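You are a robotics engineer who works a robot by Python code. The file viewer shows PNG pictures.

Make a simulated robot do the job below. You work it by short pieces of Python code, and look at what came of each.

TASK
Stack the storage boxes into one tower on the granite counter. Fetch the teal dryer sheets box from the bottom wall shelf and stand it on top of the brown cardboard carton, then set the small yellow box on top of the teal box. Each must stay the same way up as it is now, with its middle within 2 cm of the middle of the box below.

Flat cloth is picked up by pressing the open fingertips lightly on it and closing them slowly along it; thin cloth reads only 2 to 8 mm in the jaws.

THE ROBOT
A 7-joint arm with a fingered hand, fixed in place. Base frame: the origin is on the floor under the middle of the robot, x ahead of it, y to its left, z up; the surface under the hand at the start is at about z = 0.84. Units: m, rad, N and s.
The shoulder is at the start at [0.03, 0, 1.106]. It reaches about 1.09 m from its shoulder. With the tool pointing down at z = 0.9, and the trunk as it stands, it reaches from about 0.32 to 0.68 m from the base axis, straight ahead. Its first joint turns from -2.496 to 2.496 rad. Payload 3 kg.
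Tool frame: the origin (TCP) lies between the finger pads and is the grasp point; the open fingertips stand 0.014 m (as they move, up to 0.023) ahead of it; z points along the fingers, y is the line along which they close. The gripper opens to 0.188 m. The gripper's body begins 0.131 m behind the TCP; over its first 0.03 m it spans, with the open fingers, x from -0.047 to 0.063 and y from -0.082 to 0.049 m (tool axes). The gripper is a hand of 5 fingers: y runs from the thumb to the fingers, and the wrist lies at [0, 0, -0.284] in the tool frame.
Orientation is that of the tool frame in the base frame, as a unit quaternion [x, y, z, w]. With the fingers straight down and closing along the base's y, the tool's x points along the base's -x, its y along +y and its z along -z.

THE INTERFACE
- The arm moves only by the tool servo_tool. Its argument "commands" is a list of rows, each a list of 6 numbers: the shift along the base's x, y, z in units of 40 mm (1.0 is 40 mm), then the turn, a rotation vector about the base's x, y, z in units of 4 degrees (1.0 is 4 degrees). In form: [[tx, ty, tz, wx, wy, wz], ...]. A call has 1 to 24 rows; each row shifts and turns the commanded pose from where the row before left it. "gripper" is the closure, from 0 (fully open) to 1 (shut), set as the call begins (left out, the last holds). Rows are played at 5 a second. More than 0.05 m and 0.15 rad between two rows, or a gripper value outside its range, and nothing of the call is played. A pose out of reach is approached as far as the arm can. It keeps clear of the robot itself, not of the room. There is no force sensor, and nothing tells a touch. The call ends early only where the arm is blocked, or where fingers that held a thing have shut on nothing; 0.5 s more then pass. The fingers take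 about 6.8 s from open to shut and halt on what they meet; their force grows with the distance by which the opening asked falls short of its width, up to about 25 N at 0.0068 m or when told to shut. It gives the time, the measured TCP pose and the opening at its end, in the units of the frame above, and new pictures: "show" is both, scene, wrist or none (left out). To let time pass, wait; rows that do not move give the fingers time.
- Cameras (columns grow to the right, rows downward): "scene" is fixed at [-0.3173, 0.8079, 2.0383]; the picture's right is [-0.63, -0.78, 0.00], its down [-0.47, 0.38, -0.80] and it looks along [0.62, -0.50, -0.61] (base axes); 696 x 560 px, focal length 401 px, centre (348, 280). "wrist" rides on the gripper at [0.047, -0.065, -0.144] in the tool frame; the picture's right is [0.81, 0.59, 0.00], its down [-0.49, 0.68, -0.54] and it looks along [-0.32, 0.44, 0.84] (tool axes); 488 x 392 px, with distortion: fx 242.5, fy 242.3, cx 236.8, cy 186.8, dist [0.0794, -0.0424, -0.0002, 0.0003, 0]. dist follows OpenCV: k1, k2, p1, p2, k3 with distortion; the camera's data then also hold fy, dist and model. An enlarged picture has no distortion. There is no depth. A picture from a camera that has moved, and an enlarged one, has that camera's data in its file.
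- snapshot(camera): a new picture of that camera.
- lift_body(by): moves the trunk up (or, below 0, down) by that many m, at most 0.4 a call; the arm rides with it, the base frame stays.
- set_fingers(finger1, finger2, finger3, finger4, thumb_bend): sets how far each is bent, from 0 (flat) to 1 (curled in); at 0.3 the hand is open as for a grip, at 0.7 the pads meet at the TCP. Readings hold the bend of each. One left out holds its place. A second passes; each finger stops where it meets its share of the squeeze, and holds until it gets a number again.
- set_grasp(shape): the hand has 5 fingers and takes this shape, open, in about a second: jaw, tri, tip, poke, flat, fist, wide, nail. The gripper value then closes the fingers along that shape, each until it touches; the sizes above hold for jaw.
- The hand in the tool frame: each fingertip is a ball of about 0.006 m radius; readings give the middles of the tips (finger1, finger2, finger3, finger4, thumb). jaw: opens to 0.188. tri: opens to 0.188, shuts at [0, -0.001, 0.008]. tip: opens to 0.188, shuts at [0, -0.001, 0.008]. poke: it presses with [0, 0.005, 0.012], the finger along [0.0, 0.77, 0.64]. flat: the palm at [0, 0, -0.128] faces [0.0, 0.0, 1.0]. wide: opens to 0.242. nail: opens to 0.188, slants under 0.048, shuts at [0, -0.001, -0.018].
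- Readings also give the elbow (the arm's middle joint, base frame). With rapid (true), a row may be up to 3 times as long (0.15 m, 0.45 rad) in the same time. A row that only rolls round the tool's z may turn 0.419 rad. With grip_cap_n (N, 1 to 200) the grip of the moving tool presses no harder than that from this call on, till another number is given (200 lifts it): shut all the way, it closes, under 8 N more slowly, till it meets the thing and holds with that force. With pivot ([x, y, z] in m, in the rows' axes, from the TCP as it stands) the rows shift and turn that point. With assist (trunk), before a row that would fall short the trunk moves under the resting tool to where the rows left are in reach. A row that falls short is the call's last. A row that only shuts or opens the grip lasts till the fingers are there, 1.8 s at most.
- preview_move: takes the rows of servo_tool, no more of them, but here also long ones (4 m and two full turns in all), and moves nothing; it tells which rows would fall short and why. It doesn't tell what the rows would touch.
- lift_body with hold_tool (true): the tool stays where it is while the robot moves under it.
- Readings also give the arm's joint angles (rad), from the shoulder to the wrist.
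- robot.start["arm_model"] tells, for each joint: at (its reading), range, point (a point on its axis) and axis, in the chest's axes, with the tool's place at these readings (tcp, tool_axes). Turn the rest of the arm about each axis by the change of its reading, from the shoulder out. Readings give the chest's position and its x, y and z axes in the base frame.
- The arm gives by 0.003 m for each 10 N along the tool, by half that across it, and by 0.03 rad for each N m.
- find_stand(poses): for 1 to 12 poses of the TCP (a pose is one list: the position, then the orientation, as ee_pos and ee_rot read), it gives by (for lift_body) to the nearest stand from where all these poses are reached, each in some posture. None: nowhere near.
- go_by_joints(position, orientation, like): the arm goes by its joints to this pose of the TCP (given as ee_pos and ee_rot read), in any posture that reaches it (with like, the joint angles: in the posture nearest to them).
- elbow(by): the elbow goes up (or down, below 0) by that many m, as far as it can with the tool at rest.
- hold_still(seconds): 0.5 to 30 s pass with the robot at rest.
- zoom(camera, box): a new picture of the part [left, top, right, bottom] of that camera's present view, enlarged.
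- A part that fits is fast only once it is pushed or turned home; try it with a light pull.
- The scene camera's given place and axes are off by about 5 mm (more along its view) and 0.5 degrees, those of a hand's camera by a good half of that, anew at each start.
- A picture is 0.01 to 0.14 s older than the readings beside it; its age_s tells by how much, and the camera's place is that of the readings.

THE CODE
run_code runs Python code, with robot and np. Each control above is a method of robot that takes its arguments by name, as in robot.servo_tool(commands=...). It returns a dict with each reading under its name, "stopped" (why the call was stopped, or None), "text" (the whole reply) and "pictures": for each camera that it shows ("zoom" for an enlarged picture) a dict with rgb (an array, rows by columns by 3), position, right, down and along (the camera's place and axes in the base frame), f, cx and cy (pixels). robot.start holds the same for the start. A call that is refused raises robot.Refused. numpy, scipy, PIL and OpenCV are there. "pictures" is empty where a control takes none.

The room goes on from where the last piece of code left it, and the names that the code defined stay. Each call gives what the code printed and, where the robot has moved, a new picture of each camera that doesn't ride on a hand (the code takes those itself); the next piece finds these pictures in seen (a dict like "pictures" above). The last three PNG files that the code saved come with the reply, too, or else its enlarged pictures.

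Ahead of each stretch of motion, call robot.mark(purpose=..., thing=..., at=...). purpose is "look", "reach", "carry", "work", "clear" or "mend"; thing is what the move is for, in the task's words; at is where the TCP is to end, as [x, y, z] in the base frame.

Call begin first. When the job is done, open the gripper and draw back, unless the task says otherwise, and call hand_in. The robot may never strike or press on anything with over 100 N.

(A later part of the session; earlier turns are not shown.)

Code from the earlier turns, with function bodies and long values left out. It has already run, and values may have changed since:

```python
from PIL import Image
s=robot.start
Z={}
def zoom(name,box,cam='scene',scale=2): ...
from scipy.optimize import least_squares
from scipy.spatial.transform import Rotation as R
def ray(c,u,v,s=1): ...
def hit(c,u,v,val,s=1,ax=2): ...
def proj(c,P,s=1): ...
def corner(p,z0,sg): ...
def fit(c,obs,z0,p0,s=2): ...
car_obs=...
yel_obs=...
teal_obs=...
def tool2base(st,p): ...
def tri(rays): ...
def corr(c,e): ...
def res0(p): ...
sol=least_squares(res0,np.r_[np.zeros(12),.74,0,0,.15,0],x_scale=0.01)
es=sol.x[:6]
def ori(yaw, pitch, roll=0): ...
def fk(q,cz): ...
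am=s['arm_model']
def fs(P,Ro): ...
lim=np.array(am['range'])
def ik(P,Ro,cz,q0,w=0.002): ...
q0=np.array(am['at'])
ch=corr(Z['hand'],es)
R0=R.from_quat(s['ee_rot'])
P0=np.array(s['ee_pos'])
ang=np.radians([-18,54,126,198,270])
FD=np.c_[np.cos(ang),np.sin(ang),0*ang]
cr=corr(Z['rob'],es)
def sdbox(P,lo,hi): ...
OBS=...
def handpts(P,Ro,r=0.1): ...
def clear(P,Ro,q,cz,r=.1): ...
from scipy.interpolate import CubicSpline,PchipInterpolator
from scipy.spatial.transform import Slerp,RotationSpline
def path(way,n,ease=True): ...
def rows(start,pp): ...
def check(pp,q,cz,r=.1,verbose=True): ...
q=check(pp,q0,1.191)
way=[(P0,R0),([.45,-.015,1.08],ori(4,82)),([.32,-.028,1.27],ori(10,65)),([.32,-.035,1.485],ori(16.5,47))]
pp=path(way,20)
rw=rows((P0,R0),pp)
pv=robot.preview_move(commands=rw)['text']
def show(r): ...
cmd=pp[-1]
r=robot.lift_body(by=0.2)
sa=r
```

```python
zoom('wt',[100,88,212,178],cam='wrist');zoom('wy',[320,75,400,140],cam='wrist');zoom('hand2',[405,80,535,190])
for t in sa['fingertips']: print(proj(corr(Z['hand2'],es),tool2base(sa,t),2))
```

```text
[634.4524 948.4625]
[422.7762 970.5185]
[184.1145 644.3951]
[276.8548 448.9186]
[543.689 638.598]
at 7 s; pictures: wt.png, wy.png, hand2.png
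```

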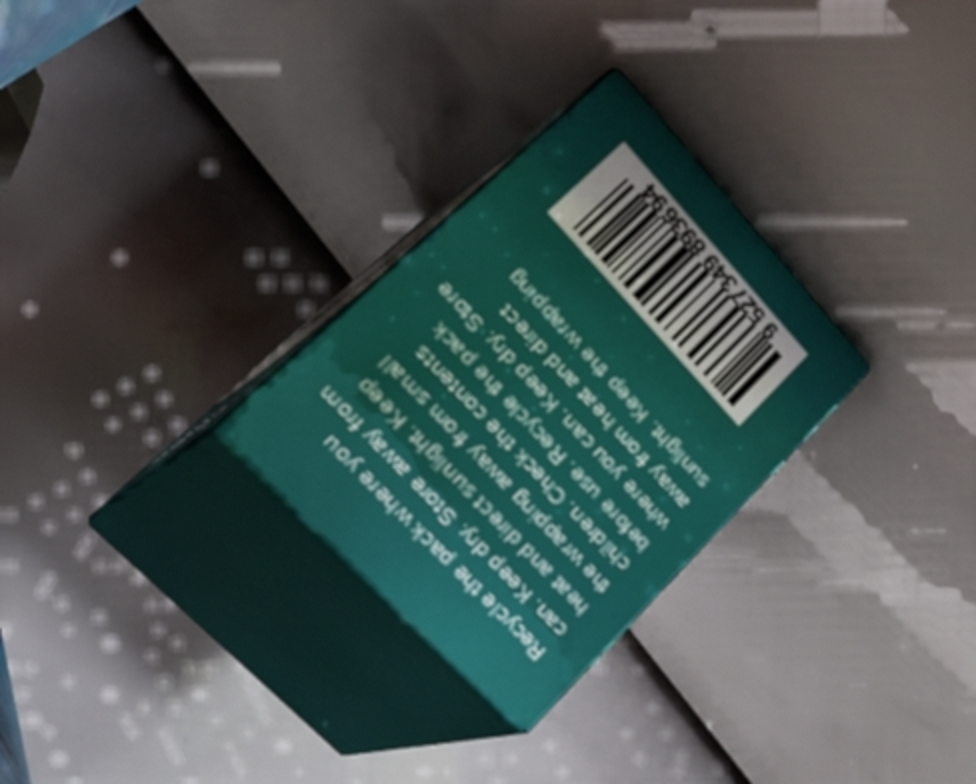

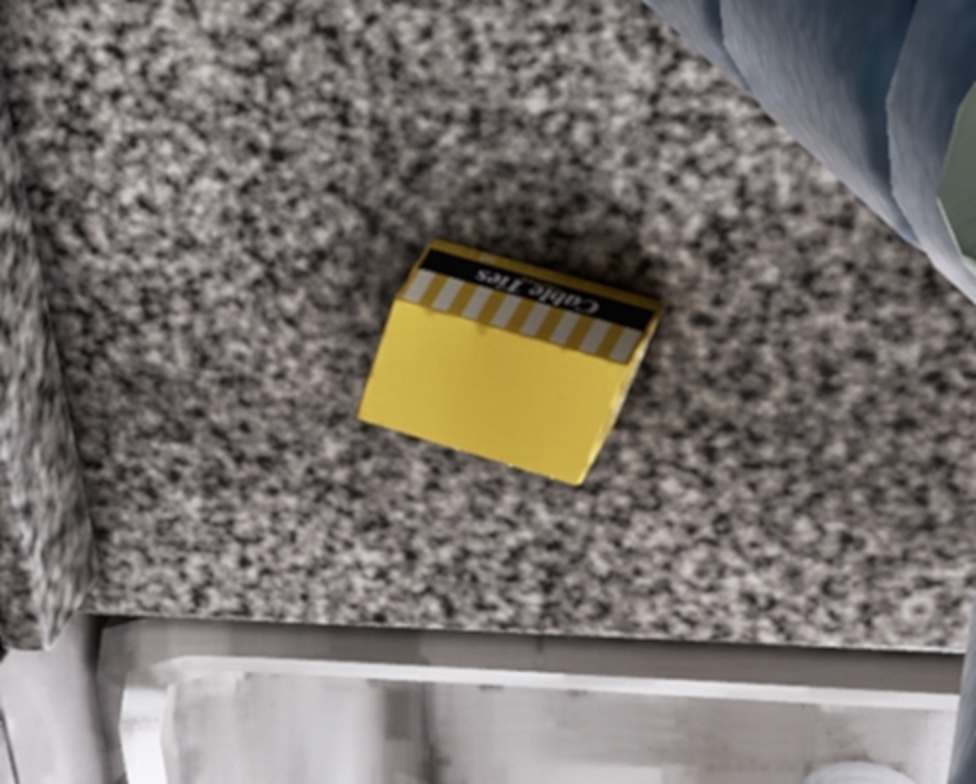

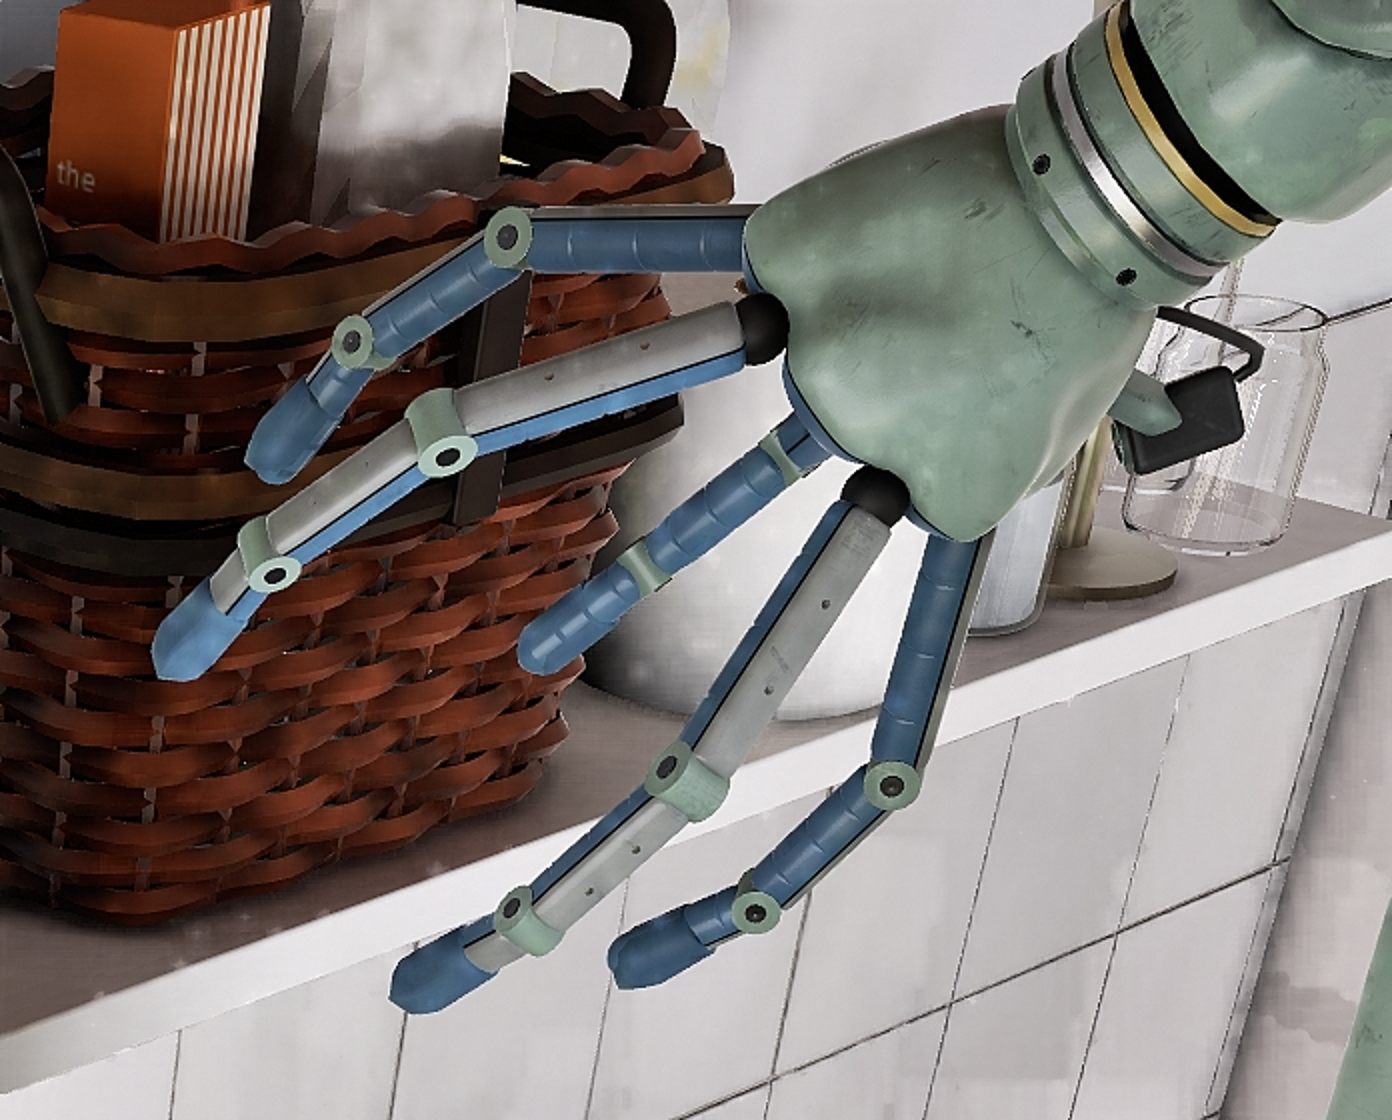

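```python
wt_obs=[((-1,-1,0),(615,66)),((-1,1,0),(872,368)),((-1,1,1),(526,735)),((-1,-1,1),(210,430)),((1,-1,1),(87,521)),((1,1,1),(342,756))]
wy_obs=[((1,-1,0),(433,239)),((-1,-1,0),(662,299)),((-1,-1,1),(630,365)),((-1,1,1),(580,486)),((1,1,1),(357,417)),((1,-1,1),(397,298))]
TIPS=[('hand2',sa,[(638,960),(420,984),(183,652),(274,456),(546,648)])]
BOX={'teal':[('teal','s',teal_obs,2.5),('wt','w',wt_obs,3)],'yel':[('yel','s',yel_obs,4),('wy','w',wy_obs,3)],'car':[('car','s',car_obs,2)]}
def unpack(p): return dict(teal=(p[17:23],p[23]),yel=(p[24:30],p[30]),car=(p[31:37],p[30]))
def res1(p):
    r=list(res0(p[:17]));E={'s':p[:6],'w':p[6:12]};U=unpack(p)
    for k,l_ in BOX.items():
        for n,c,obs,sg_ in l_:
            cc=corr(Z[n],E[c])
            for sg,uv in obs: r+=list((proj(cc,corner(*U[k],sg),2)-uv)/sg_)
    for n,st,uvs in TIPS:
        cc=corr(Z[n],E['s'])
        for t,uv in zip(st['fingertips'],uvs):
            if uv is not None: r+=list((proj(cc,tool2base(st,t),2)-uv)/6)
    r.append((p[30]-.84)/.005)
    return np.array(r)
x0=np.r_[sol.x,[.605,.035,.288,.118,.068,.098],1.56,[.564,.49,-.364,.074,.049,.034],.84,[.271,.525,.055,.217,.217,.119]]
sol1=least_squares(res1,x0,x_scale=.01);x1=sol1.x;sd=np.sqrt(np.diag(np.linalg.inv(sol1.jac.T@sol1.jac)))
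es,ew=x1[:6],x1[6:12];print(x1[:17]);print(unpack(x1));print(unpack(sd));print(sol1.fun[54:].round(1))
zs=x1[23]
print('edge',hit(corr(Z['shl'],es),467,781,zs,2),hit(corr(Z['shl'],es),1390,448,zs,2),'back',hit(corr(Z['shl'],es),118,431,zs,2))
xe=hit(corr(Z['shl'],es),467,781,zs,2)[0];print('upper',hit(corr(Z['sh'],es),185,233,xe,2,0))
for uv in [(848,470),(900,505),(950,515),(1000,505),(1075,475)]: print('basket',hit(corr(Z['sh'],es),*uv,zs,2))
for uv in [(328,45),(318,5),(310,75)]: print('basket w',hit(corr(Z['wa'],ew),*uv,zs,2))
print('basket rim', hit(corr(Z['sh'],es),832,355,0.66,2,0),hit(corr(Z['sh'],es),935,365,0.53,2,0),hit(corr(Z['sh'],es),850,280,0.63,2,0))
```

```text
[ 0.0017 -0.0045 -0.0058  0.0026 -0.0005 -0.0014 -0.0016 -0.      0.0023
  0.0012 -0.0054 -0.0002  0.7432  0.0017  0.0034  0.1497 -0.0005]
{'teal': (array([0.6111, 0.0314, 0.2926, 0.1185, 0.0692, 0.0989]), np.float64(1.5608344784424637)), 'yel': (array([ 0.5597,  0.4933, -0.3613,  0.0738,  0.0492,  0.0336]), np.float64(0.8423225162785176)), 'car': (array([0.2673, 0.5273, 0.0572, 0.2171, 0.2174, 0.1192]), np.float64(0.8423225162785176))}
{'teal': (array([0.0015, 0.0013, 0.0038, 0.0005, 0.0004, 0.0003]), np.float64(0.0009244128146747419)), 'yel': (array([0.0021, 0.0012, 0.005 , 0.0005, 0.0004, 0.0007]), np.float64(0.0030039567263606395)), 'car': (array([0.0016, 0.0015, 0.0029, 0.0009, 0.0008, 0.001 ]), np.float64(0.0030039567263606395))}
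[-0.7  2.6 -0.   0.3 -0.  -0.6 -0.6  0.4 -0.1  0.5 -0.4  0.5 -1.   0.9
 -0.6  0.7  0.2  0.5 -0.1 -0.9  0.3 -0.2 -0.7 -0.4  0.5 -0.7  0.2 -0.3
  0.3 -0.3  0.4 -1.1 -0.7  0.4 -0.1 -0.2 -0.6 -0.   0.6  0.3 -1.3 -0.1
 -0.2 -0.  -0.  -0.3  0.3  0.5 -0.1  0.   0.1 -0.6 -0.1 -0.   0.5 -0.2
 -0.6  0.4  0.4  0.2 -0.3  0.1 -0.4 -0.3  0.1  0.2 -0.2 -0.3  0.8 -0.1
  0.3 -0.5 -0.5  0.5 -0.  -0.3 -0.6  0.7  0.4 -0.2  0.7  0.   0.3 -0.4
  0.7  0.8 -0.5 -0.1 -0.6 -0.5 -0.1  0.2 -0.2  0.1 -0.2 -0.2  0.2 -0.2
 -0.3  0.4  0.2  0.  -0.1 -0.   0.1 -0.3  0.2  0.3 -1.  -0.5  0.1 -0.7
  0.2  0.4  0.5  0.5 -0.6  0.   0.5]
edge [0.4496 0.5739 1.5608] [0.4486 0.2446 1.5608] back [0.7323 0.575  1.5608]
upper [0.4496 0.5844 1.9108]
basket [ 0.6516 -0.1218  1.5608]
basket [ 0.541  -0.0941  1.5608]
basket [ 0.489  -0.115   1.5608]
basket [ 0.4748 -0.1759  1.5608]
basket [ 0.4816 -0.3073  1.5608]
basket w [ 0.488  -0.1061  1.5608]
basket w [ 0.4787 -0.1235  1.5608]
basket w [ 0.5198 -0.0958  1.5608]
basket rim [ 0.66   -0.0984  1.6867] [ 0.53   -0.1168  1.7013] [ 0.63   -0.0909  1.7658]
at 7 s; pictures: none, as the robot has not moved
```

```python
zoom('wb',[0,0,220,200],cam='wrist')
im=Image.fromarray(Z['sh']['rgb']).crop((400,90,600,270)).resize((1400,1260),Image.BICUBIC);im.save('bk0.png')
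zoom('bk',[360,70,480,180])
```

```text
at 7 s; pictures: wb.png, bk0.png, bk.png
```

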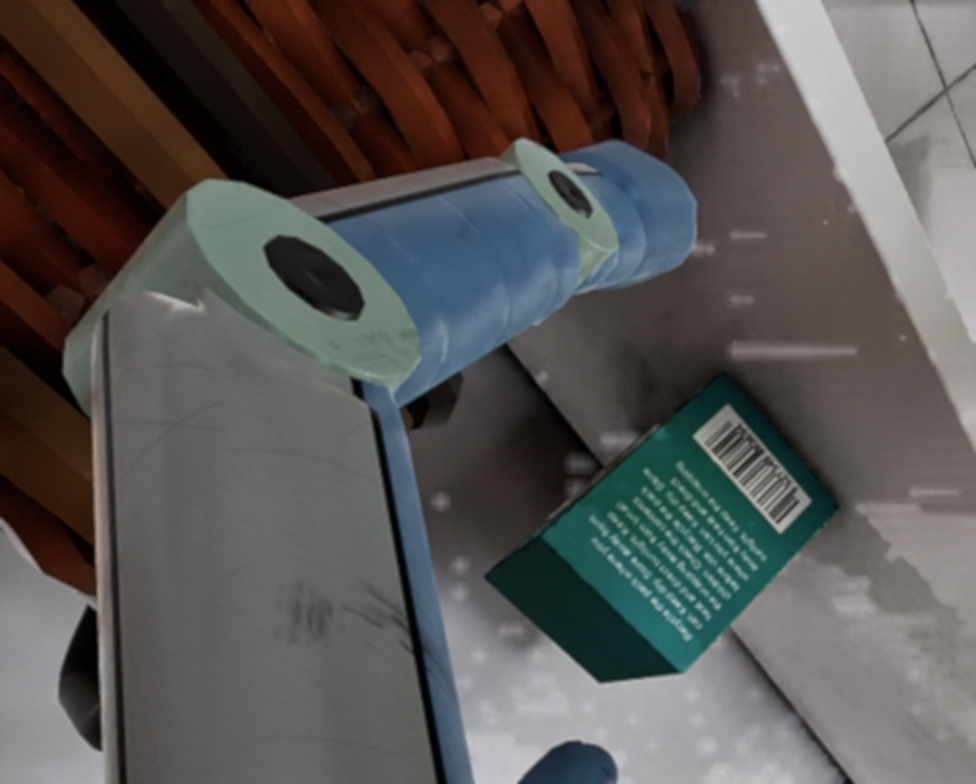

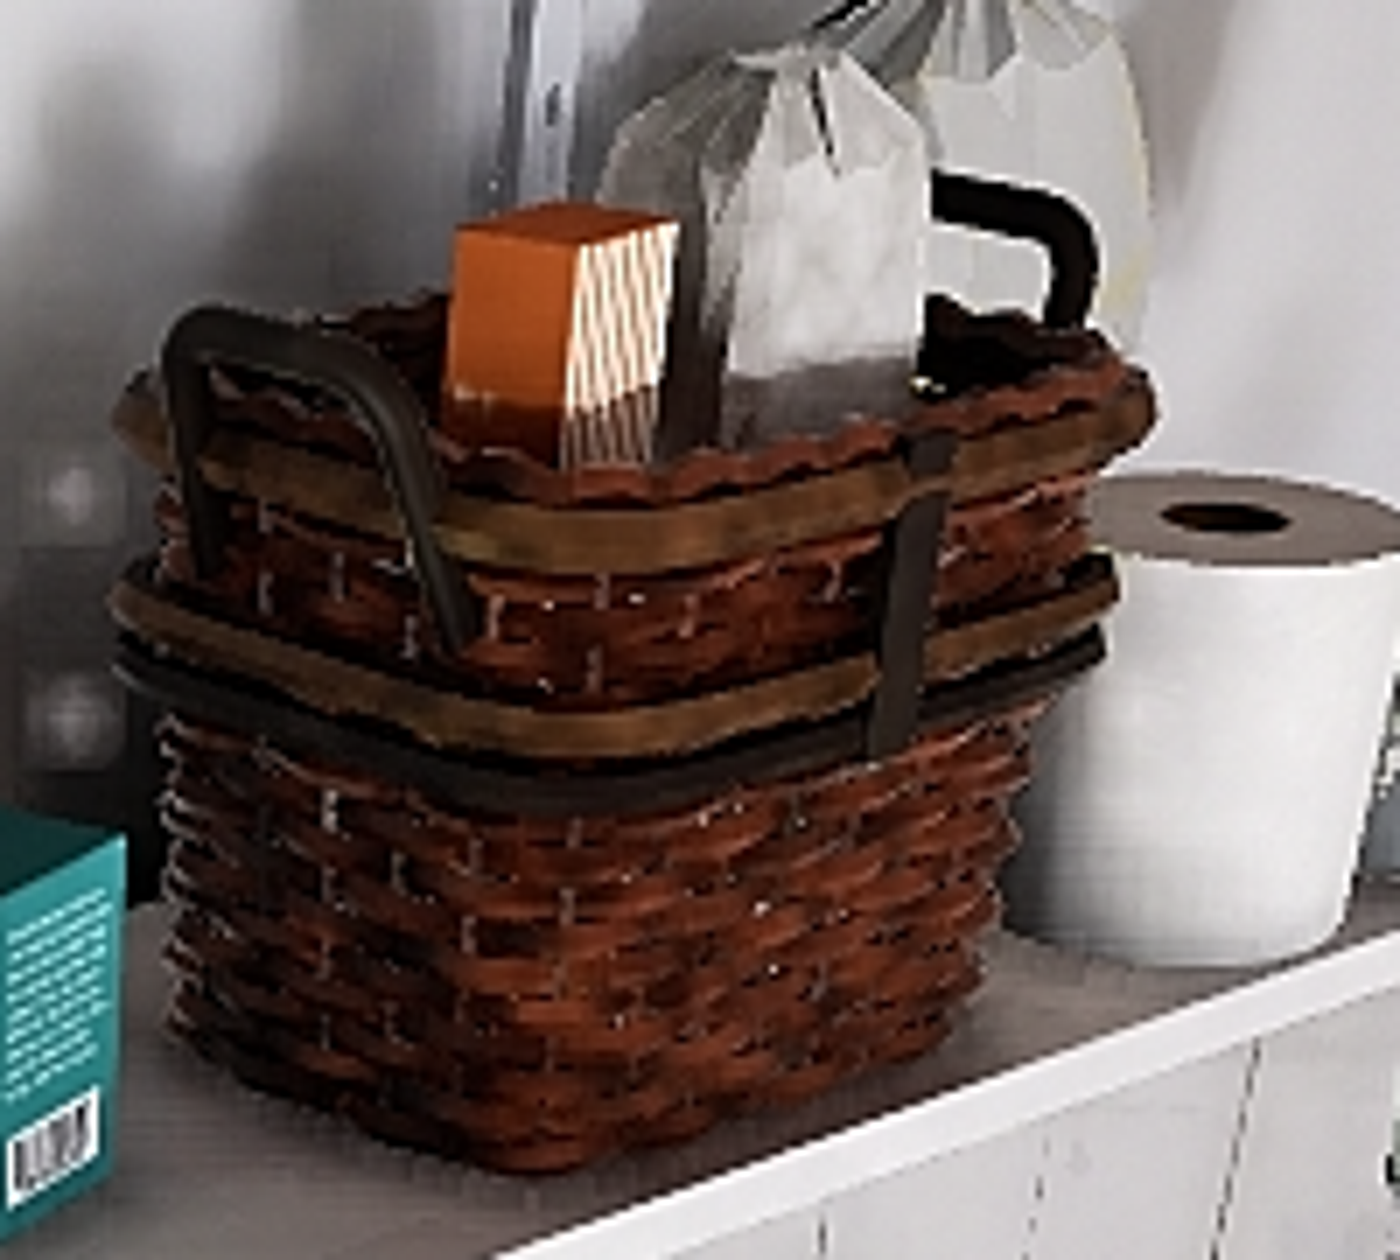

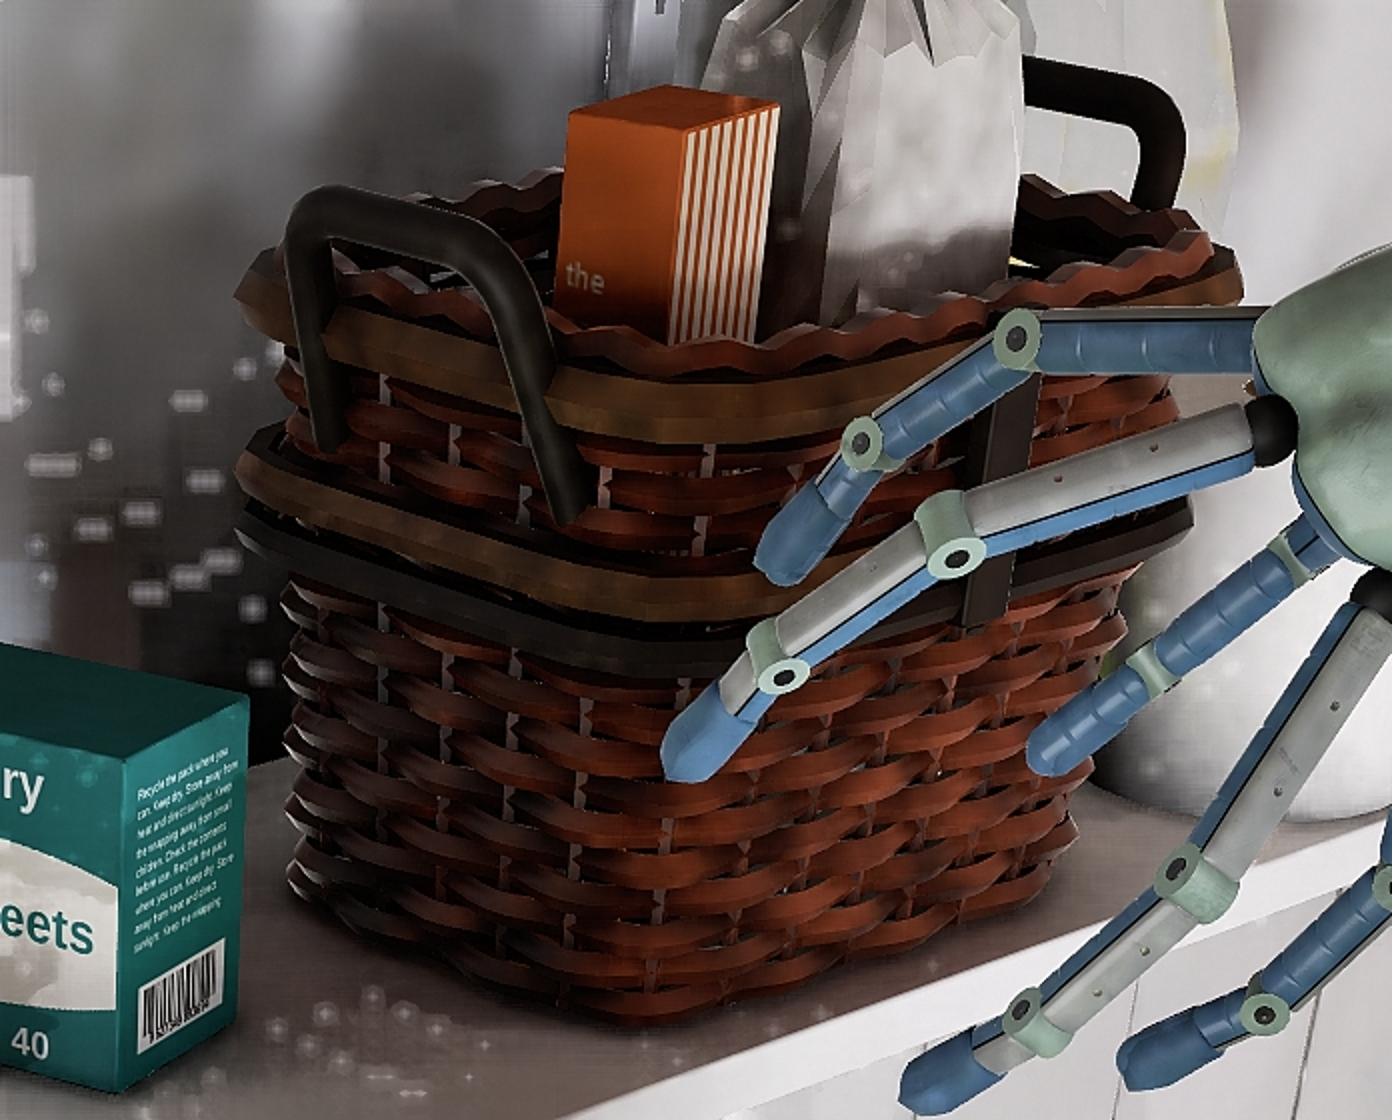

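```python
cs_=corr(Z['bk'],es);cw_=corr(Z['wb'],ew)
for z in (1.68,1.69,1.70,1.71):
    print(z,'scene',[hit(cs_,*uv,z,2)[:2].round(3) for uv in [(238,478),(300,512),(450,555),(560,585),(650,601),(730,601),(900,570)]],'\n   wrist',[hit(cw_,*uv,z,2)[:2].round(3) for uv in [(30,10),(110,95),(185,175)]])
for z in (1.75,1.76,1.77):
    print(z,'scene',[hit(cs_,*uv,z,2)[:2].round(3) for uv in [(238,305),(350,350),(480,385),(570,402),(660,415),(740,412),(850,392)]],'\n   wrist',[hit(cw_,*uv,x,2,0).round(3) for uv in [(5,410),(85,500),(90,590)] for x in (0.46,)])
print(tri([ray(cs_,238,535,2),ray(cw_,455,405,2)]))
print(tri([ray(cs_,480,250,2),ray(cw_,80,690,2)]))
print([hit(cs_,*uv,zs,2)[:2].round(3) for uv in [(310,915),(370,955),(510,1005),(620,1025),(680,1022),(730,1000),(1020,905)]])
```

```text
1.68 scene [array([ 0.68 , -0.117]), array([ 0.64 , -0.107]), array([ 0.578, -0.111]), array([ 0.536, -0.116]), array([ 0.508, -0.125]), array([ 0.493, -0.143]), array([ 0.482, -0.206])] 
   wrist [array([ 0.513, -0.178]), array([ 0.512, -0.162]), array([ 0.511, -0.145])]
1.69 scene [array([ 0.652, -0.092]), array([ 0.613, -0.082]), array([ 0.553, -0.086]), array([ 0.512, -0.09 ]), array([ 0.485, -0.099]), array([ 0.471, -0.117]), array([ 0.46 , -0.178])] 
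   wrist [array([ 0.475, -0.172]), array([ 0.474, -0.158]), array([ 0.473, -0.143])]
1.7 scene [array([ 0.625, -0.067]), array([ 0.587, -0.057]), array([ 0.529, -0.061]), array([ 0.489, -0.065]), array([ 0.463, -0.074]), array([ 0.449, -0.091]), array([ 0.438, -0.15 ])] 
   wrist [array([ 0.437, -0.167]), array([ 0.436, -0.155]), array([ 0.435, -0.142])]
1.71 scene [array([ 0.598, -0.041]), array([ 0.561, -0.032]), array([ 0.504, -0.036]), array([ 0.465, -0.04 ]), array([ 0.44 , -0.048]), array([ 0.426, -0.065]), array([ 0.416, -0.122])] 
   wrist [array([ 0.398, -0.161]), array([ 0.397, -0.151]), array([ 0.397, -0.141])]
1.75 scene [array([ 0.623, -0.062]), array([ 0.564, -0.052]), array([ 0.514, -0.054]), array([ 0.486, -0.06 ]), array([ 0.462, -0.069]), array([ 0.45 , -0.089]), array([ 0.445, -0.127])] 
   wrist [array([ 0.46 , -0.128,  1.745]), array([ 0.46 , -0.111,  1.748]), array([ 0.46, -0.1 ,  1.76])]
1.76 scene [array([ 0.591, -0.032]), array([ 0.534, -0.023]), array([ 0.486, -0.024]), array([ 0.459, -0.031]), array([ 0.435, -0.04 ]), array([ 0.424, -0.058]), array([ 0.419, -0.096])] 
   wrist [array([ 0.46 , -0.128,  1.745]), array([ 0.46 , -0.111,  1.748]), array([ 0.46, -0.1 ,  1.76])]
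1.77 scene [array([ 0.559, -0.003]), array([0.505, 0.007]), array([0.458, 0.005]), array([ 0.432, -0.001]), array([ 0.409, -0.01 ]), array([ 0.398, -0.028]), array([ 0.393, -0.064])] 
   wrist [array([ 0.46 , -0.128,  1.745]), array([ 0.46 , -0.111,  1.748]), array([ 0.46, -0.1 ,  1.76])]
(array([ 0.6118, -0.0604,  1.6626]), [0.0241, 0.0241])
(array([ 0.5369, -0.0733,  1.779 ]), [0.001, 0.001])
[array([ 0.615, -0.097]), array([ 0.578, -0.088]), array([ 0.521, -0.093]), array([ 0.488, -0.108]), array([ 0.478, -0.124]), array([ 0.48 , -0.149]), array([ 0.476, -0.283])]
at 7 s; pictures: none, as the robot has not moved
```

```python
ch=corr(Z['hand2'],es);Ra=R.from_quat(sa['ee_rot']);Pa=np.array(sa['ee_pos'])
for i,l_ in ((3,[(507,236),(351,342),(274,456)]),(0,[(891,785),(756,912),(638,960)])):
    n=Ra.apply(np.cross(FD[i],[0,0,1]))
    for j,uv in enumerate(l_):
        o,d=ray(ch,*uv,2);off=(0.006 if j<2 else 0)*np.sign((o-Pa)@n)
        P=o+d*((Pa+off*n-o)@n)/(d@n);t=Ra.inv().apply(P-Pa);print(i,round(t@FD[i],4),round(t[2],4))
print(Ra.inv().apply(tri([ray(ch,1185,420,2),(Pa+Ra.apply(R0.inv().apply(ray(corr(Z['hand'],es),980,365,2)[0]-P0)),Ra.apply(R0.inv().apply(ray(corr(Z['hand'],es),980,365,2)[1])))])[0]-Pa))
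```

```text
3 0.0837 -0.0759
3 0.0906 -0.0281
3 0.0842 0.0078
0 0.0825 -0.076
0 0.0897 -0.0288
0 0.0843 0.0063
[ 0.0522 -0.0707 -0.1589]
at 7 s; pictures: none, as the robot has not moved
```

```python
def fing(r):
    k1=[np.interp(r,[.006,.05,.083,.1],[.048,.072,.083,.084]),np.interp(r,[.006,.083],[-.062,-.076])]
    k2=[np.interp(r,[.006,.05,.083,.1],[.031,.067,.090,.097]),np.interp(r,[.006,.083],[-.014,-.028])]
    return np.array([[.04,-.131],k1,k2,[r,.0075]])
def handpts(P,Ro,r=0.1):
    rs=np.broadcast_to(r,5);pts=[];rad=[]
    for d,r_ in zip(FD,rs):
        ks=fing(r_)
        for a,b_ in zip(ks[:-1],ks[1:]):
            for t in (0.25,0.5,0.75,1): k=a+(b_-a)*t;pts.append(d*k[0]+[0,0,k[1]]);rad.append(.008)
    for z in np.arange(-.28,-.16,.02): pts.append([0,0,z]);rad.append(.048 if z>-.21 else .042)
    pts.append([.052,-.071,-.156]);rad.append(.022)
    return P+Ro.apply(np.array(pts)),np.array(rad)
def sdround(A,x0,y1,z0,z1,rc=.035):
    d2=sdbox(A[:,:2],[x0+rc,-.35],[.68-rc,y1-rc])-rc;dz=np.maximum(z0-A[:,2],A[:,2]-z1);q=np.c_[d2,dz]
    return np.linalg.norm(np.maximum(q,0),axis=1)+np.minimum(q.max(1),0)
def sdob(A,bx):
    p,z0=bx;L=R.from_euler('z',-p[2]).apply(A-[p[0],p[1],z0]);return sdbox(L,[-p[3]/2,-p[4]/2,0],[p[3]/2,p[4]/2,p[5]])
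OBS.pop('basket',None);OBS['shelf']=([.447,-.8,1.54],[.75,.575,1.561]);OBS['upper']=([.447,-.8,1.909],[.75,.58,1.93])
U=unpack(x1);BX={'teal':U['teal'],'car':U['car']}
def clear(P,Ro,q,cz,r=.1):
    _,_,ap=fk(q,cz);hp,hr=handpts(P,Ro,r)
    A=np.r_[ap[:-1],hp];rr=np.r_[np.linspace(.065,.048,len(ap)-1),hr]
    c={k:float((sdbox(A,*v)-rr).min()) for k,v in OBS.items()}
    c['basket']=float((np.minimum.reduce([sdround(A,.472,-.085,1.56,1.665),sdround(A,.456,-.07,1.665,1.765),sdbox(A,[.5,-.09,1.7],[.62,-.06,1.8])])-rr).min())
    for k,v in BX.items(): c[k]=float((sdob(A,v)-rr).min())
    return c
tp_,zs=U['teal'];Rb=R.from_euler('z',tp_[2]);Cb=np.array([tp_[0],tp_[1],zs])
def grasp(uc,hc,th,sw,lat=0,roll=180):
    Ro=ori(np.degrees(tp_[2]),th)*R.from_euler('x',sw,degrees=True)*R.from_euler('z',roll,degrees=True)
    P=Cb+Rb.apply([uc,lat,hc])-Ro.apply([0,0,.0075]);return P,Ro
def contacts(P,Ro,bx,idx):
    out=[]
    for i in idx:
        rs=np.arange(.1,0,-.0005);A=P+Ro.apply(rs[:,None]*FD[i]+[0,0,.0075]);k=np.argmax(sdob(A,bx)<.006)
        out.append((round(float(rs[k]),3),R.from_euler('z',-bx[0][2]).apply(A[k]-[bx[0][0],bx[0][1],bx[1]]).round(3)))
    return out
qa=np.array(sa['joint angles']);qr=qa+[0,0,0,0,0,0,np.pi]
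for sw in (0,6,10):
  for r_ in (.083,.074):
    P,Ro=grasp(-.02,.068,46,sw);q,e=ik(P,Ro,1.392,qr);c=clear(P,Ro,q,1.392,r_)
    print(sw,r_,P.round(3),Ro.apply([0,0,1]).round(2),q.round(2),round(e,4),{k:round(v,3) for k,v in c.items() if v<.08})
  print('   ',contacts(P,Ro,U['teal'],[1,2,4]))
```

```text
0 0.083 [0.587 0.024 1.634] [ 0.67  0.2  -0.72] [-0.17  0.04  0.16  0.27 -0.13  0.4   1.29] 0.0 {'shelf': 0.005, 'upper': 0.038, 'basket': 0.003, 'teal': 0.01}
0 0.074 [0.587 0.024 1.634] [ 0.67  0.2  -0.72] [-0.17  0.04  0.16  0.27 -0.13  0.4   1.29] 0.0 {'shelf': 0.011, 'upper': 0.038, 'basket': 0.004, 'teal': 0.003}
    [(0.05, array([ 0.001, -0.04 ,  0.088])), (0.05, array([-0.041, -0.04 ,  0.048])), (0.04, array([-0.02 ,  0.04 ,  0.068]))]
6 0.083 [0.587 0.025 1.634] [ 0.69  0.1  -0.72] [-0.17  0.03  0.1   0.29 -0.17  0.37  1.4 ] 0.0 {'shelf': 0.003, 'upper': 0.043, 'basket': 0.005, 'teal': 0.008}
6 0.074 [0.587 0.025 1.634] [ 0.69  0.1  -0.72] [-0.17  0.03  0.1   0.29 -0.17  0.37  1.4 ] 0.0 {'shelf': 0.009, 'upper': 0.043, 'basket': 0.008, 'teal': 0.002}
    [(0.05, array([-0.002, -0.04 ,  0.091])), (0.05, array([-0.044, -0.04 ,  0.051])), (0.04, array([-0.017,  0.04 ,  0.065]))]
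10 0.083 [0.587 0.025 1.634] [ 0.71  0.03 -0.71] [-0.17  0.02  0.06  0.3  -0.19  0.36  1.48] 0.0 {'shelf': 0.002, 'upper': 0.047, 'basket': 0.009, 'teal': 0.006}
10 0.074 [0.587 0.025 1.634] [ 0.71  0.03 -0.71] [-0.17  0.02  0.06  0.3  -0.19  0.36  1.48] 0.0 {'shelf': 0.008, 'upper': 0.047, 'basket': 0.012, 'teal': 0.001}
    [(0.05, array([-0.004, -0.04 ,  0.094])), (0.05, array([-0.046, -0.04 ,  0.052])), (0.041, array([-0.015,  0.04 ,  0.063]))]
at 7 s; pictures: none, as the robot has not moved
```

```python
from scipy.optimize import minimize,brentq
def basket(A): return np.minimum.reduce([sdround(A,.472,-.085,1.56,1.668),sdround(A,.456,-.072,1.668,1.765),sdbox(A,[.5,-.09,1.7],[.62,-.06,1.8])])
def cons(v,full=False):
    uc,hc,th,sw,lat,roll,rl,rp=v;rs=[.09,rp,rp,rl,.075]
    P,Ro=grasp(uc,hc,th*500,sw*500,lat,180+roll*500);A,rr=handpts(P,Ro,rs)
    c=[(sdbox(A,*OBS['shelf'])-rr+.002).min(),(sdbox(A,*OBS['upper'])-rr).min()-.02,(basket(A)-rr).min()]
    t=sdob(A,U['teal'])-rr+.002;c+=[t[i*12:(i+1)*12].min() for i in range(5)]
    cp=[]
    for i,sg in ((1,-1),(2,-1),(4,1)):
        o=Rb.inv().apply(P+Ro.apply([0,0,.0075])-Cb);d=Rb.inv().apply(Ro.apply(FD[i]));r_=(sg*(tp_[4]/2+.005)-o[1])/d[1];X=o+d*r_;cp.append((round(r_,3),X.round(3)))
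        c+=[tp_[5]-X[2]-.001,X[0]+tp_[3]/2-.001]
    return (np.array(c),cp,P,Ro,rs) if full else np.array(c)
for swm in (8,14):
    o=minimize(lambda x:-x[-1],[-.02,.068,46/500,5/500,0,0,.074,.075,0],constraints={'type':'ineq','fun':lambda x:cons(x[:-1])-x[-1]},bounds=[(-.03,0),(.05,.08),(40/500,55/500),(0,swm/500),(-.01,.01),(-10/500,10/500),(.05,.1),(.05,.1),(-1,1)],method='SLSQP',options=dict(ftol=1e-7))
    v=o.x[:-1];print(v,v[[2,3,5]]*500,o.x[-1]);print(cons(v,True)[:3])
```

```text
[-0.0196  0.0677  0.0978  0.      0.0043  0.0063  0.0814  0.0729] [48.9219  0.      3.1747] 0.011640087054937633
(array([0.0116, 0.0116, 0.0116, 0.0199, 0.0164, 0.0116, 0.0116, 0.0385,
       0.0116, 0.0599, 0.0537, 0.0116, 0.0289, 0.0401]), [(np.float64(0.052), array([ 0.002, -0.04 ,  0.086])), (np.float64(0.057), array([-0.047, -0.04 ,  0.044])), (np.float64(0.035), array([-0.018,  0.04 ,  0.069]))], array([0.5863, 0.0284, 1.6342]))
[-0.0196  0.0677  0.0978  0.      0.0043  0.0063  0.0814  0.0729] [48.9219  0.      3.1747] 0.011640087054937633
(array([0.0116, 0.0116, 0.0116, 0.0199, 0.0164, 0.0116, 0.0116, 0.0385,
       0.0116, 0.0599, 0.0537, 0.0116, 0.0289, 0.0401]), [(np.float64(0.052), array([ 0.002, -0.04 ,  0.086])), (np.float64(0.057), array([-0.047, -0.04 ,  0.044])), (np.float64(0.035), array([-0.018,  0.04 ,  0.069]))], array([0.5863, 0.0284, 1.6342]))
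at 7 s; pictures: none, as the robot has not moved
```

```python
G,RG=grasp(-.0196,.068,49,0,.004,182)
for du in (0,-.02,-.04,-.06,-.08,-.1,-.12,-.15):
    best=None
    for dl in np.arange(0,.05,.002):
        for dh in np.arange(0,max(0.001,-du*.7),.005):
            P=G+Rb.apply([du,dl,dh]);A,rr=handpts(P,RG,.079)
            c=[(sdbox(A,*OBS['shelf'])-rr+.002).min(),(sdbox(A,*OBS['upper'])-rr).min()-.02,(basket(A)-rr).min(),(sdob(A,U['teal'])-rr+.002).min()]
            if best is None or min(c)>best[0]: best=(min(c),dl,dh,P,np.array(c))
    print(du,best)
```

```text
0 (np.float64(0.010576210896832838), np.float64(0.006), np.float64(0.0), array([0.5847, 0.0339, 1.6345]), array([0.0131, 0.0118, 0.0134, 0.0106]))
-0.02 (np.float64(0.010934787296113831), np.float64(0.012), np.float64(0.01), array([0.5638, 0.0339, 1.6445]), array([0.0231, 0.0175, 0.0111, 0.0109]))
-0.04 (np.float64(0.017250261541280627), np.float64(0.024), np.float64(0.025), array([0.5412, 0.0396, 1.6595]), array([0.0381, 0.0253, 0.0183, 0.0173]))
-0.06 (np.float64(0.03207017112538502), np.float64(0.042), np.float64(0.04), array([0.5169, 0.0511, 1.6745]), array([0.0531, 0.0325, 0.0334, 0.0321]))
-0.08 (np.float64(0.0339127812337004), np.float64(0.048), np.float64(0.045), array([0.496 , 0.051 , 1.6795]), array([0.0586, 0.0396, 0.0339, 0.0376]))
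-0.1 (np.float64(0.03066124896880848), np.float64(0.048), np.float64(0.03), array([0.4769, 0.0453, 1.6645]), array([0.05  , 0.0613, 0.0307, 0.033 ]))
-0.12 (np.float64(0.02861091323046052), np.float64(0.048), np.float64(0.0), array([0.4577, 0.0395, 1.6345]), array([0.03  , 0.0968, 0.0286, 0.041 ]))
-0.15 (np.float64(0.03458384314314234), np.float64(0.048), np.float64(0.0), array([0.429 , 0.0309, 1.6345]), array([0.0411, 0.1129, 0.0346, 0.0626]))
at 7 s; pictures: none, as the robot has not moved
```

```python
G,RG=grasp(-.0196,.068,49,0,.006,182)
cur=(cmd[0]+[0,0,.2],cmd[1])
PRE=np.array([.475,.05,1.682])
ps=path([(cur[0],RG),([.36,.025,1.685],RG),(PRE,RG)],24)
v=np.ones(24);v[0]=v[-1]=.5;v[1]=v[-2]=.9;tt=np.cumsum(v)/v.sum()
pp=[(p_[0],ori(16.5+t*(np.degrees(tp_[2])-16.5),47+2*t,182*t)) for p_,t in zip(ps,tt)]
rw=rows(cur,pp);q=check(pp,qa,1.392,.083)
print(robot.preview_move(commands=rw)['text'])
pp2=path([pp[-1],([.525,.044,1.665],RG),(G,RG)],8);check(pp2,q,1.392,.079)
```

```text
[ 0.322 -0.032  1.685] [ 0.06 -0.18  0.19  0.35 -0.15  0.53 -1.83] err 0.0000 basket 0.075
[ 0.325 -0.025  1.685] [ 0.09 -0.18  0.18  0.35 -0.1   0.52 -1.72] err 0.0000 basket 0.071
[ 0.329 -0.017  1.685] [ 0.11 -0.17  0.16  0.35 -0.04  0.52 -1.6 ] err 0.0000 basket 0.068
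[ 0.333 -0.01   1.685] [ 0.14 -0.17  0.14  0.35  0.01  0.52 -1.47] err 0.0000 basket 0.066
[ 0.338 -0.002  1.685] [ 0.17 -0.17  0.12  0.35  0.07  0.51 -1.35] err 0.0000 basket 0.064
[0.342 0.005 1.685] [ 0.19 -0.16  0.1   0.35  0.12  0.51 -1.23] err 0.0000 basket 0.064
[0.347 0.012 1.685] [ 0.21 -0.16  0.08  0.35  0.18  0.51 -1.1 ] err 0.0000 basket 0.065
[0.352 0.018 1.685] [ 0.24 -0.15  0.06  0.35  0.23  0.51 -0.98] err 0.0000 basket 0.067
[0.358 0.023 1.685] [ 0.26 -0.15  0.04  0.35  0.28  0.51 -0.86] err 0.0000 basket 0.069
[0.364 0.028 1.685] [ 0.29 -0.14  0.02  0.35  0.33  0.51 -0.73] err 0.0000 basket 0.072
[0.371 0.033 1.685] [ 0.31 -0.14  0.01  0.35  0.38  0.51 -0.61] err 0.0000 basket 0.075
[0.378 0.036 1.685] [ 0.33 -0.13 -0.01  0.34  0.42  0.51 -0.49] err 0.0000 basket 0.075
[0.385 0.039 1.685] [ 0.36 -0.13 -0.03  0.34  0.47  0.51 -0.36] err 0.0000 basket 0.066
[0.393 0.042 1.684] [ 0.38 -0.12 -0.04  0.34  0.51  0.51 -0.23] err 0.0000 basket 0.058
[0.401 0.044 1.684] [ 0.41 -0.12 -0.06  0.33  0.55  0.52 -0.1 ] err 0.0000 basket 0.051
[0.41  0.046 1.684] [ 0.43 -0.11 -0.07  0.33  0.59  0.52  0.03] err 0.0000 basket 0.046
[0.418 0.047 1.684] [ 0.45 -0.1  -0.08  0.32  0.63  0.52  0.16] err 0.0000 basket 0.041
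[0.427 0.048 1.683] [ 0.47 -0.1  -0.1   0.32  0.66  0.52  0.29] err 0.0000 basket 0.038
[0.436 0.049 1.683] [ 0.5  -0.09 -0.11  0.31  0.7   0.52  0.42] err 0.0000 basket 0.036
[0.445 0.049 1.683] [ 0.52 -0.08 -0.12  0.3   0.73  0.52  0.56] err 0.0000 basket 0.035
[0.454 0.05  1.683] [ 0.54 -0.07 -0.13  0.3   0.76  0.53  0.7 ] err 0.0000 basket 0.036
[0.464 0.05  1.682] [ 0.56 -0.07 -0.14  0.29  0.79  0.53  0.84] err 0.0000 basket 0.038
[0.471 0.05  1.682] [ 0.58 -0.06 -0.15  0.28  0.81  0.53  0.97] err 0.0000 basket 0.039
[0.475 0.05  1.682] [ 0.59 -0.06 -0.16  0.28  0.82  0.53  1.04] err 0.0000 basket 0.034
every row is in reach
fingertips at the last pose, as now bent (base frame): [[0.53, 0.091, 1.729], [0.533, -0.004, 1.708], [0.461, -0.022, 1.643], [0.414, 0.062, 1.626], [0.458, 0.132, 1.678]]
[0.482 0.049 1.68 ] [ 0.59 -0.05 -0.16  0.27  0.83  0.53  1.04] err 0.0000 basket 0.034
[0.497 0.048 1.675] [ 0.59 -0.04 -0.17  0.27  0.84  0.52  1.05] err 0.0000 basket 0.031
[0.515 0.046 1.669] [ 0.59 -0.02 -0.18  0.26  0.85  0.51  1.05] err 0.0000 teal 0.024
[0.532 0.043 1.662] [ 0.59 -0.01 -0.19  0.25  0.85  0.5   1.06] err 0.0000 teal 0.017
[0.549 0.039 1.654] [ 0.59  0.01 -0.2   0.25  0.86  0.49  1.06] err 0.0000 teal 0.010
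[0.566 0.035 1.645] [ 0.59  0.02 -0.2   0.24  0.86  0.48  1.06] err 0.0000 teal 0.009
[0.579 0.032 1.638] [ 0.59  0.03 -0.21  0.24  0.86  0.48  1.06] err 0.0000 basket 0.007
[0.586 0.03  1.634] [ 0.59  0.04 -0.21  0.23  0.86  0.47  1.06] err 0.0000 basket 0.007
at 7 s; pictures: scene
```

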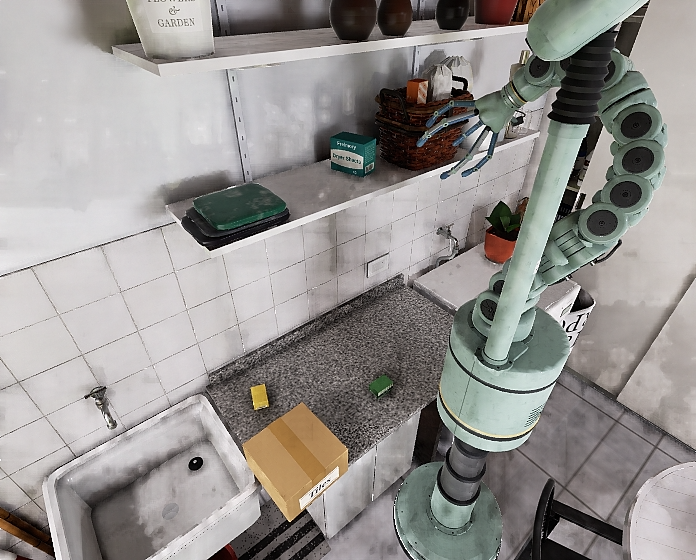

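```python
robot.mark(purpose='reach',thing='teal dryer sheets box',at=[float(x) for x in G])
r=robot.servo_tool(commands=rw,gripper=0.22);show(r);cmd=pp[-1];sb=r
print(cmd[0],cmd[1].as_quat())
zoom('wc',[0,0,488,392],cam='wrist');zoom('hand3',[315,30,515,200])
```

```text
{'stopped': None, 't': 12.5, 'ee_pos': [0.4752, 0.0493, 1.6821], 'ee_rot': [0.93, 0.118, 0.344, -0.059], 'gripper_width': 0.1429, 'bend': [0.39, 0.39, 0.39, 0.39, 0.4], 'fingertips': [[0.0753, -0.0252, 0.008], [0.0474, 0.0641, 0.0075], [-0.0476, 0.0638, 0.0065], [-0.0761, -0.0249, 0.0074], [0.0007, -0.08, 0.0079]], 'joint angles': [0.398, -0.042, -0.099, 0.276, 0.606, 0.511, 1.134], 'chest position': [-0.0007, 0.0003, 1.3916], 'trunk travel left (down, up)': [-0.415, 0.075]}
[0.475 0.05  1.682] [ 0.9289  0.1203  0.3455 -0.0571]
at 13 s; pictures: scene, wc.png, hand3.png
```

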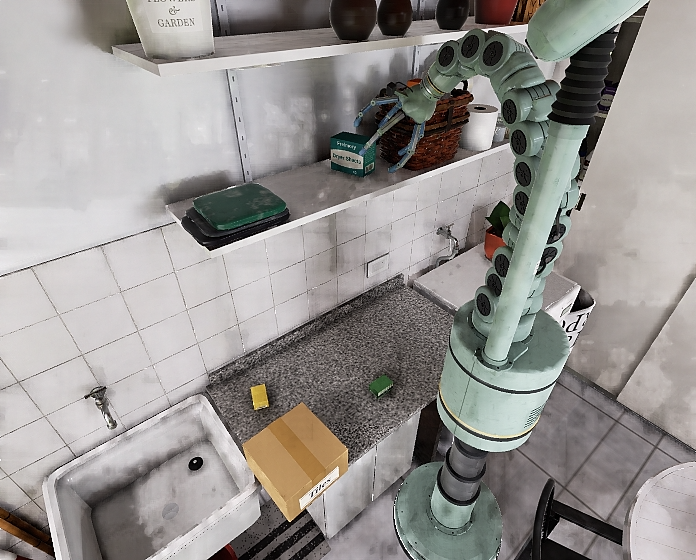

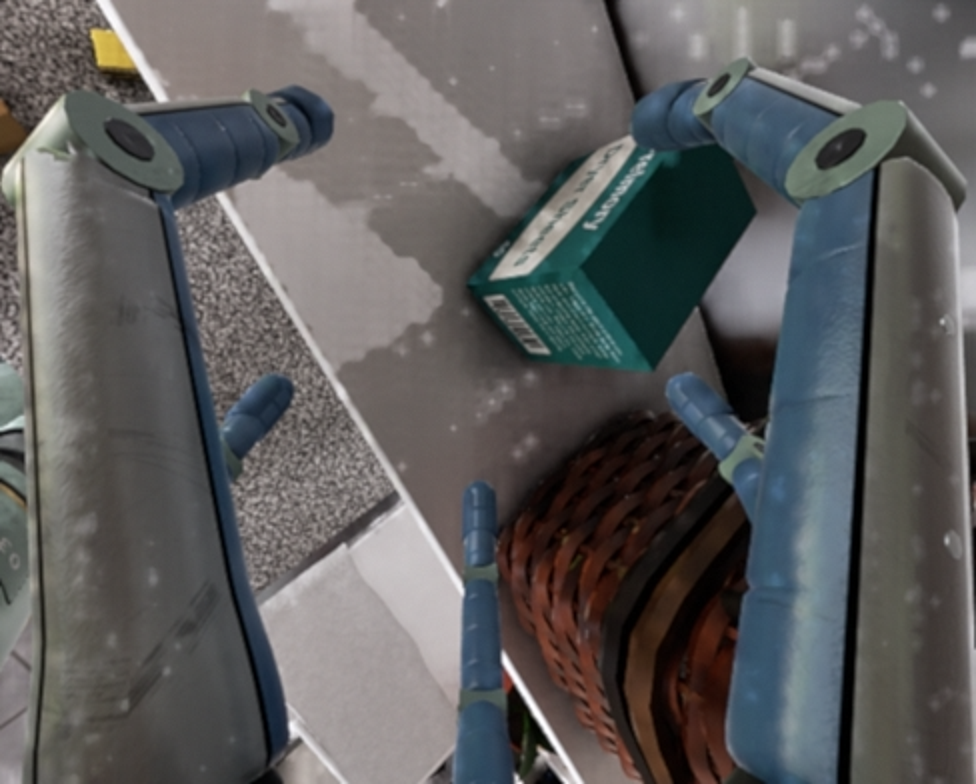

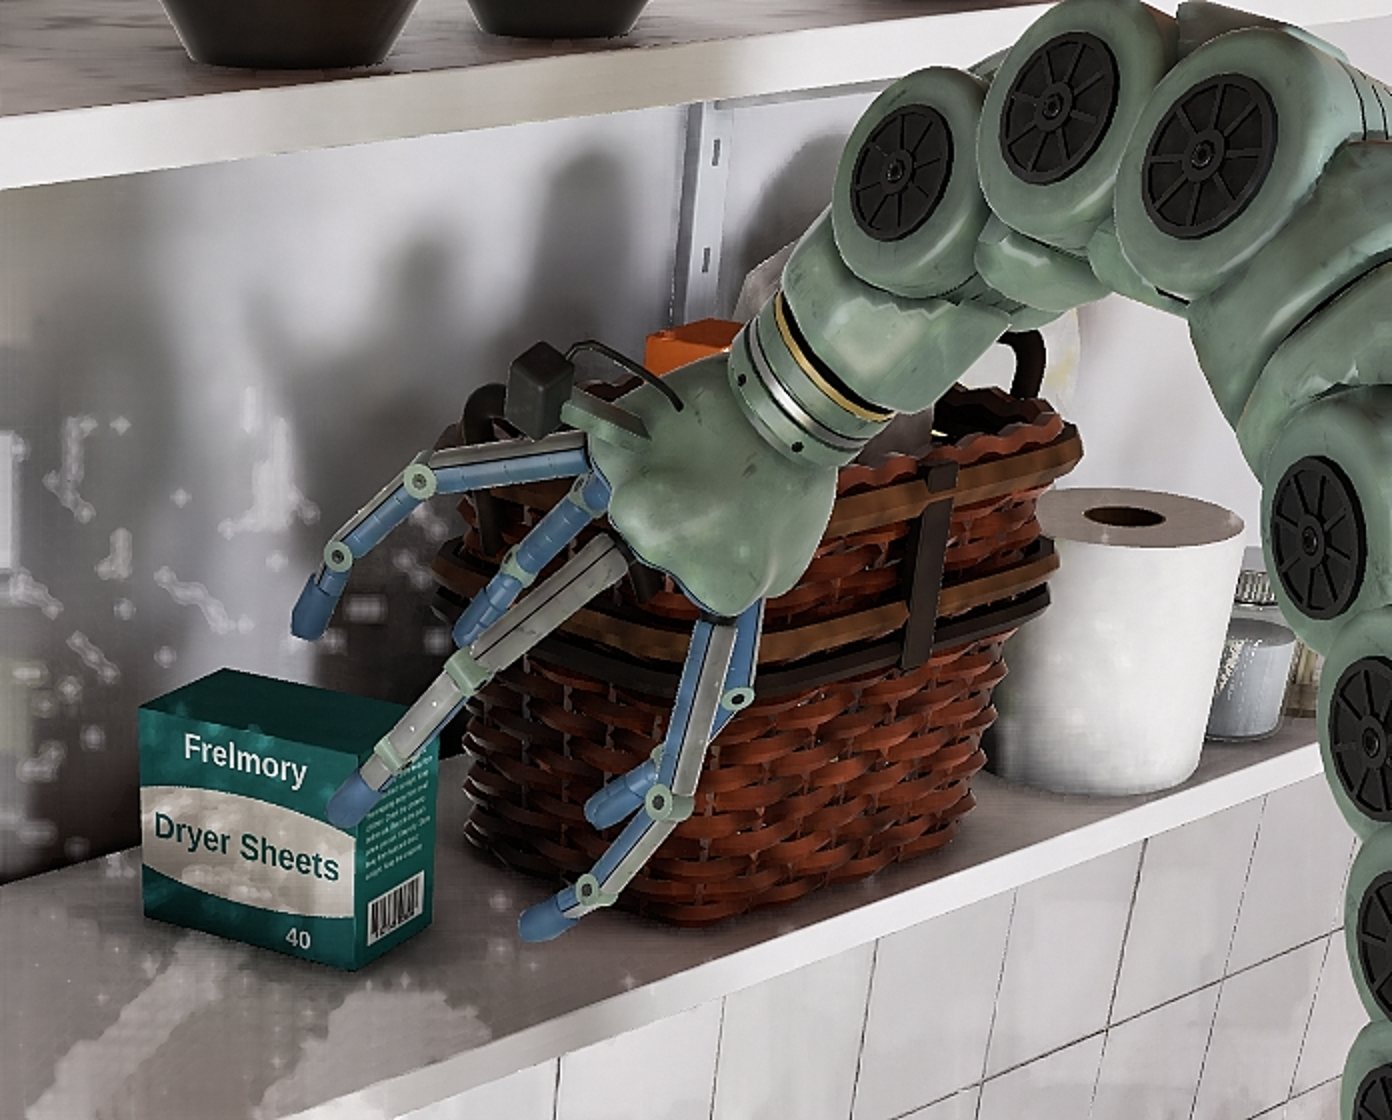

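```python
wc_obs=[((-1,1,0),(468,284)),((-1,-1,0),(536,362)),((-1,-1,1),(654,372)),((-1,1,1),(580,268)),((1,-1,1),(758,210))]
for sg,uv in wc_obs: print(uv,proj(corr(Z['wc'],ew),corner(*U['teal'],sg),2))
BOX['teal'].append(('wc','w',wc_obs,1.5));TIPS.append(('hand3',sb,[(307,624),(468,634),(599,814),(535,926),(344,810)]))
sol1=least_squares(res1,x1,x_scale=.01);x1=sol1.x;es,ew=x1[:6],x1[6:12];U=unpack(x1);print(x1[:17],U)
cs_=corr(Z['bk'],es);cw_=corr(Z['wc'],ew)
for z in (1.685,1.69,1.695):
    print(z,'scene',[hit(cs_,*uv,z,2)[:2].round(3) for uv in [(300,512),(450,555),(560,585),(650,601),(730,601),(900,570)]],'\n   wrist',[hit(cw_,*uv,z,2)[:2].round(3) for uv in [(730,505),(680,560),(640,620),(627,680),(640,740)]])
print('black',[hit(cw_,*uv,1.672,2)[:2].round(3) for uv in [(718,475),(665,530),(615,595),(602,640),(610,710)]])
```

```text
(468, 284) [462.3201 279.6302]
(536, 362) [528.6631 357.2797]
(654, 372) [652.0748 367.045 ]
(580, 268) [575.9942 259.1371]
(758, 210) [757.127  207.7117]
[ 0.0017 -0.005  -0.0052  0.0025 -0.0002 -0.0013 -0.0026 -0.0015  0.0013
  0.0018 -0.006   0.0015  0.7443  0.0004  0.0014  0.1498 -0.0009] {'teal': (array([0.6127, 0.0295, 0.2934, 0.1187, 0.0693, 0.0989]), np.float64(1.560123768351396)), 'yel': (array([ 0.5606,  0.4923, -0.362 ,  0.0738,  0.0492,  0.0336]), np.float64(0.8414876515951965)), 'car': (array([0.268 , 0.5264, 0.0569, 0.2173, 0.2175, 0.1193]), np.float64(0.8414876515951965))}
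1.685 scene [array([ 0.626, -0.095]), array([ 0.565, -0.099]), array([ 0.524, -0.103]), array([ 0.497, -0.113]), array([ 0.482, -0.131]), array([ 0.471, -0.192])] 
   wrist [array([ 0.555, -0.088]), array([ 0.515, -0.086]), array([ 0.483, -0.092]), array([ 0.465, -0.109]), array([ 0.458, -0.141])]
1.69 scene [array([ 0.613, -0.082]), array([ 0.553, -0.087]), array([ 0.512, -0.091]), array([ 0.485, -0.1  ]), array([ 0.471, -0.118]), array([ 0.46 , -0.179])] 
   wrist [array([ 0.55 , -0.081]), array([ 0.511, -0.08 ]), array([ 0.48 , -0.085]), array([ 0.463, -0.102]), array([ 0.456, -0.132])]
1.695 scene [array([ 0.6 , -0.07]), array([ 0.541, -0.074]), array([ 0.5  , -0.078]), array([ 0.474, -0.087]), array([ 0.46 , -0.105]), array([ 0.449, -0.165])] 
   wrist [array([ 0.544, -0.074]), array([ 0.507, -0.073]), array([ 0.477, -0.078]), array([ 0.461, -0.094]), array([ 0.454, -0.124])]
black [array([ 0.569, -0.084]), array([ 0.524, -0.082]), array([ 0.485, -0.086]), array([ 0.469, -0.099]), array([ 0.457, -0.133])]
at 13 s; pictures: none, as the robot has not moved
```

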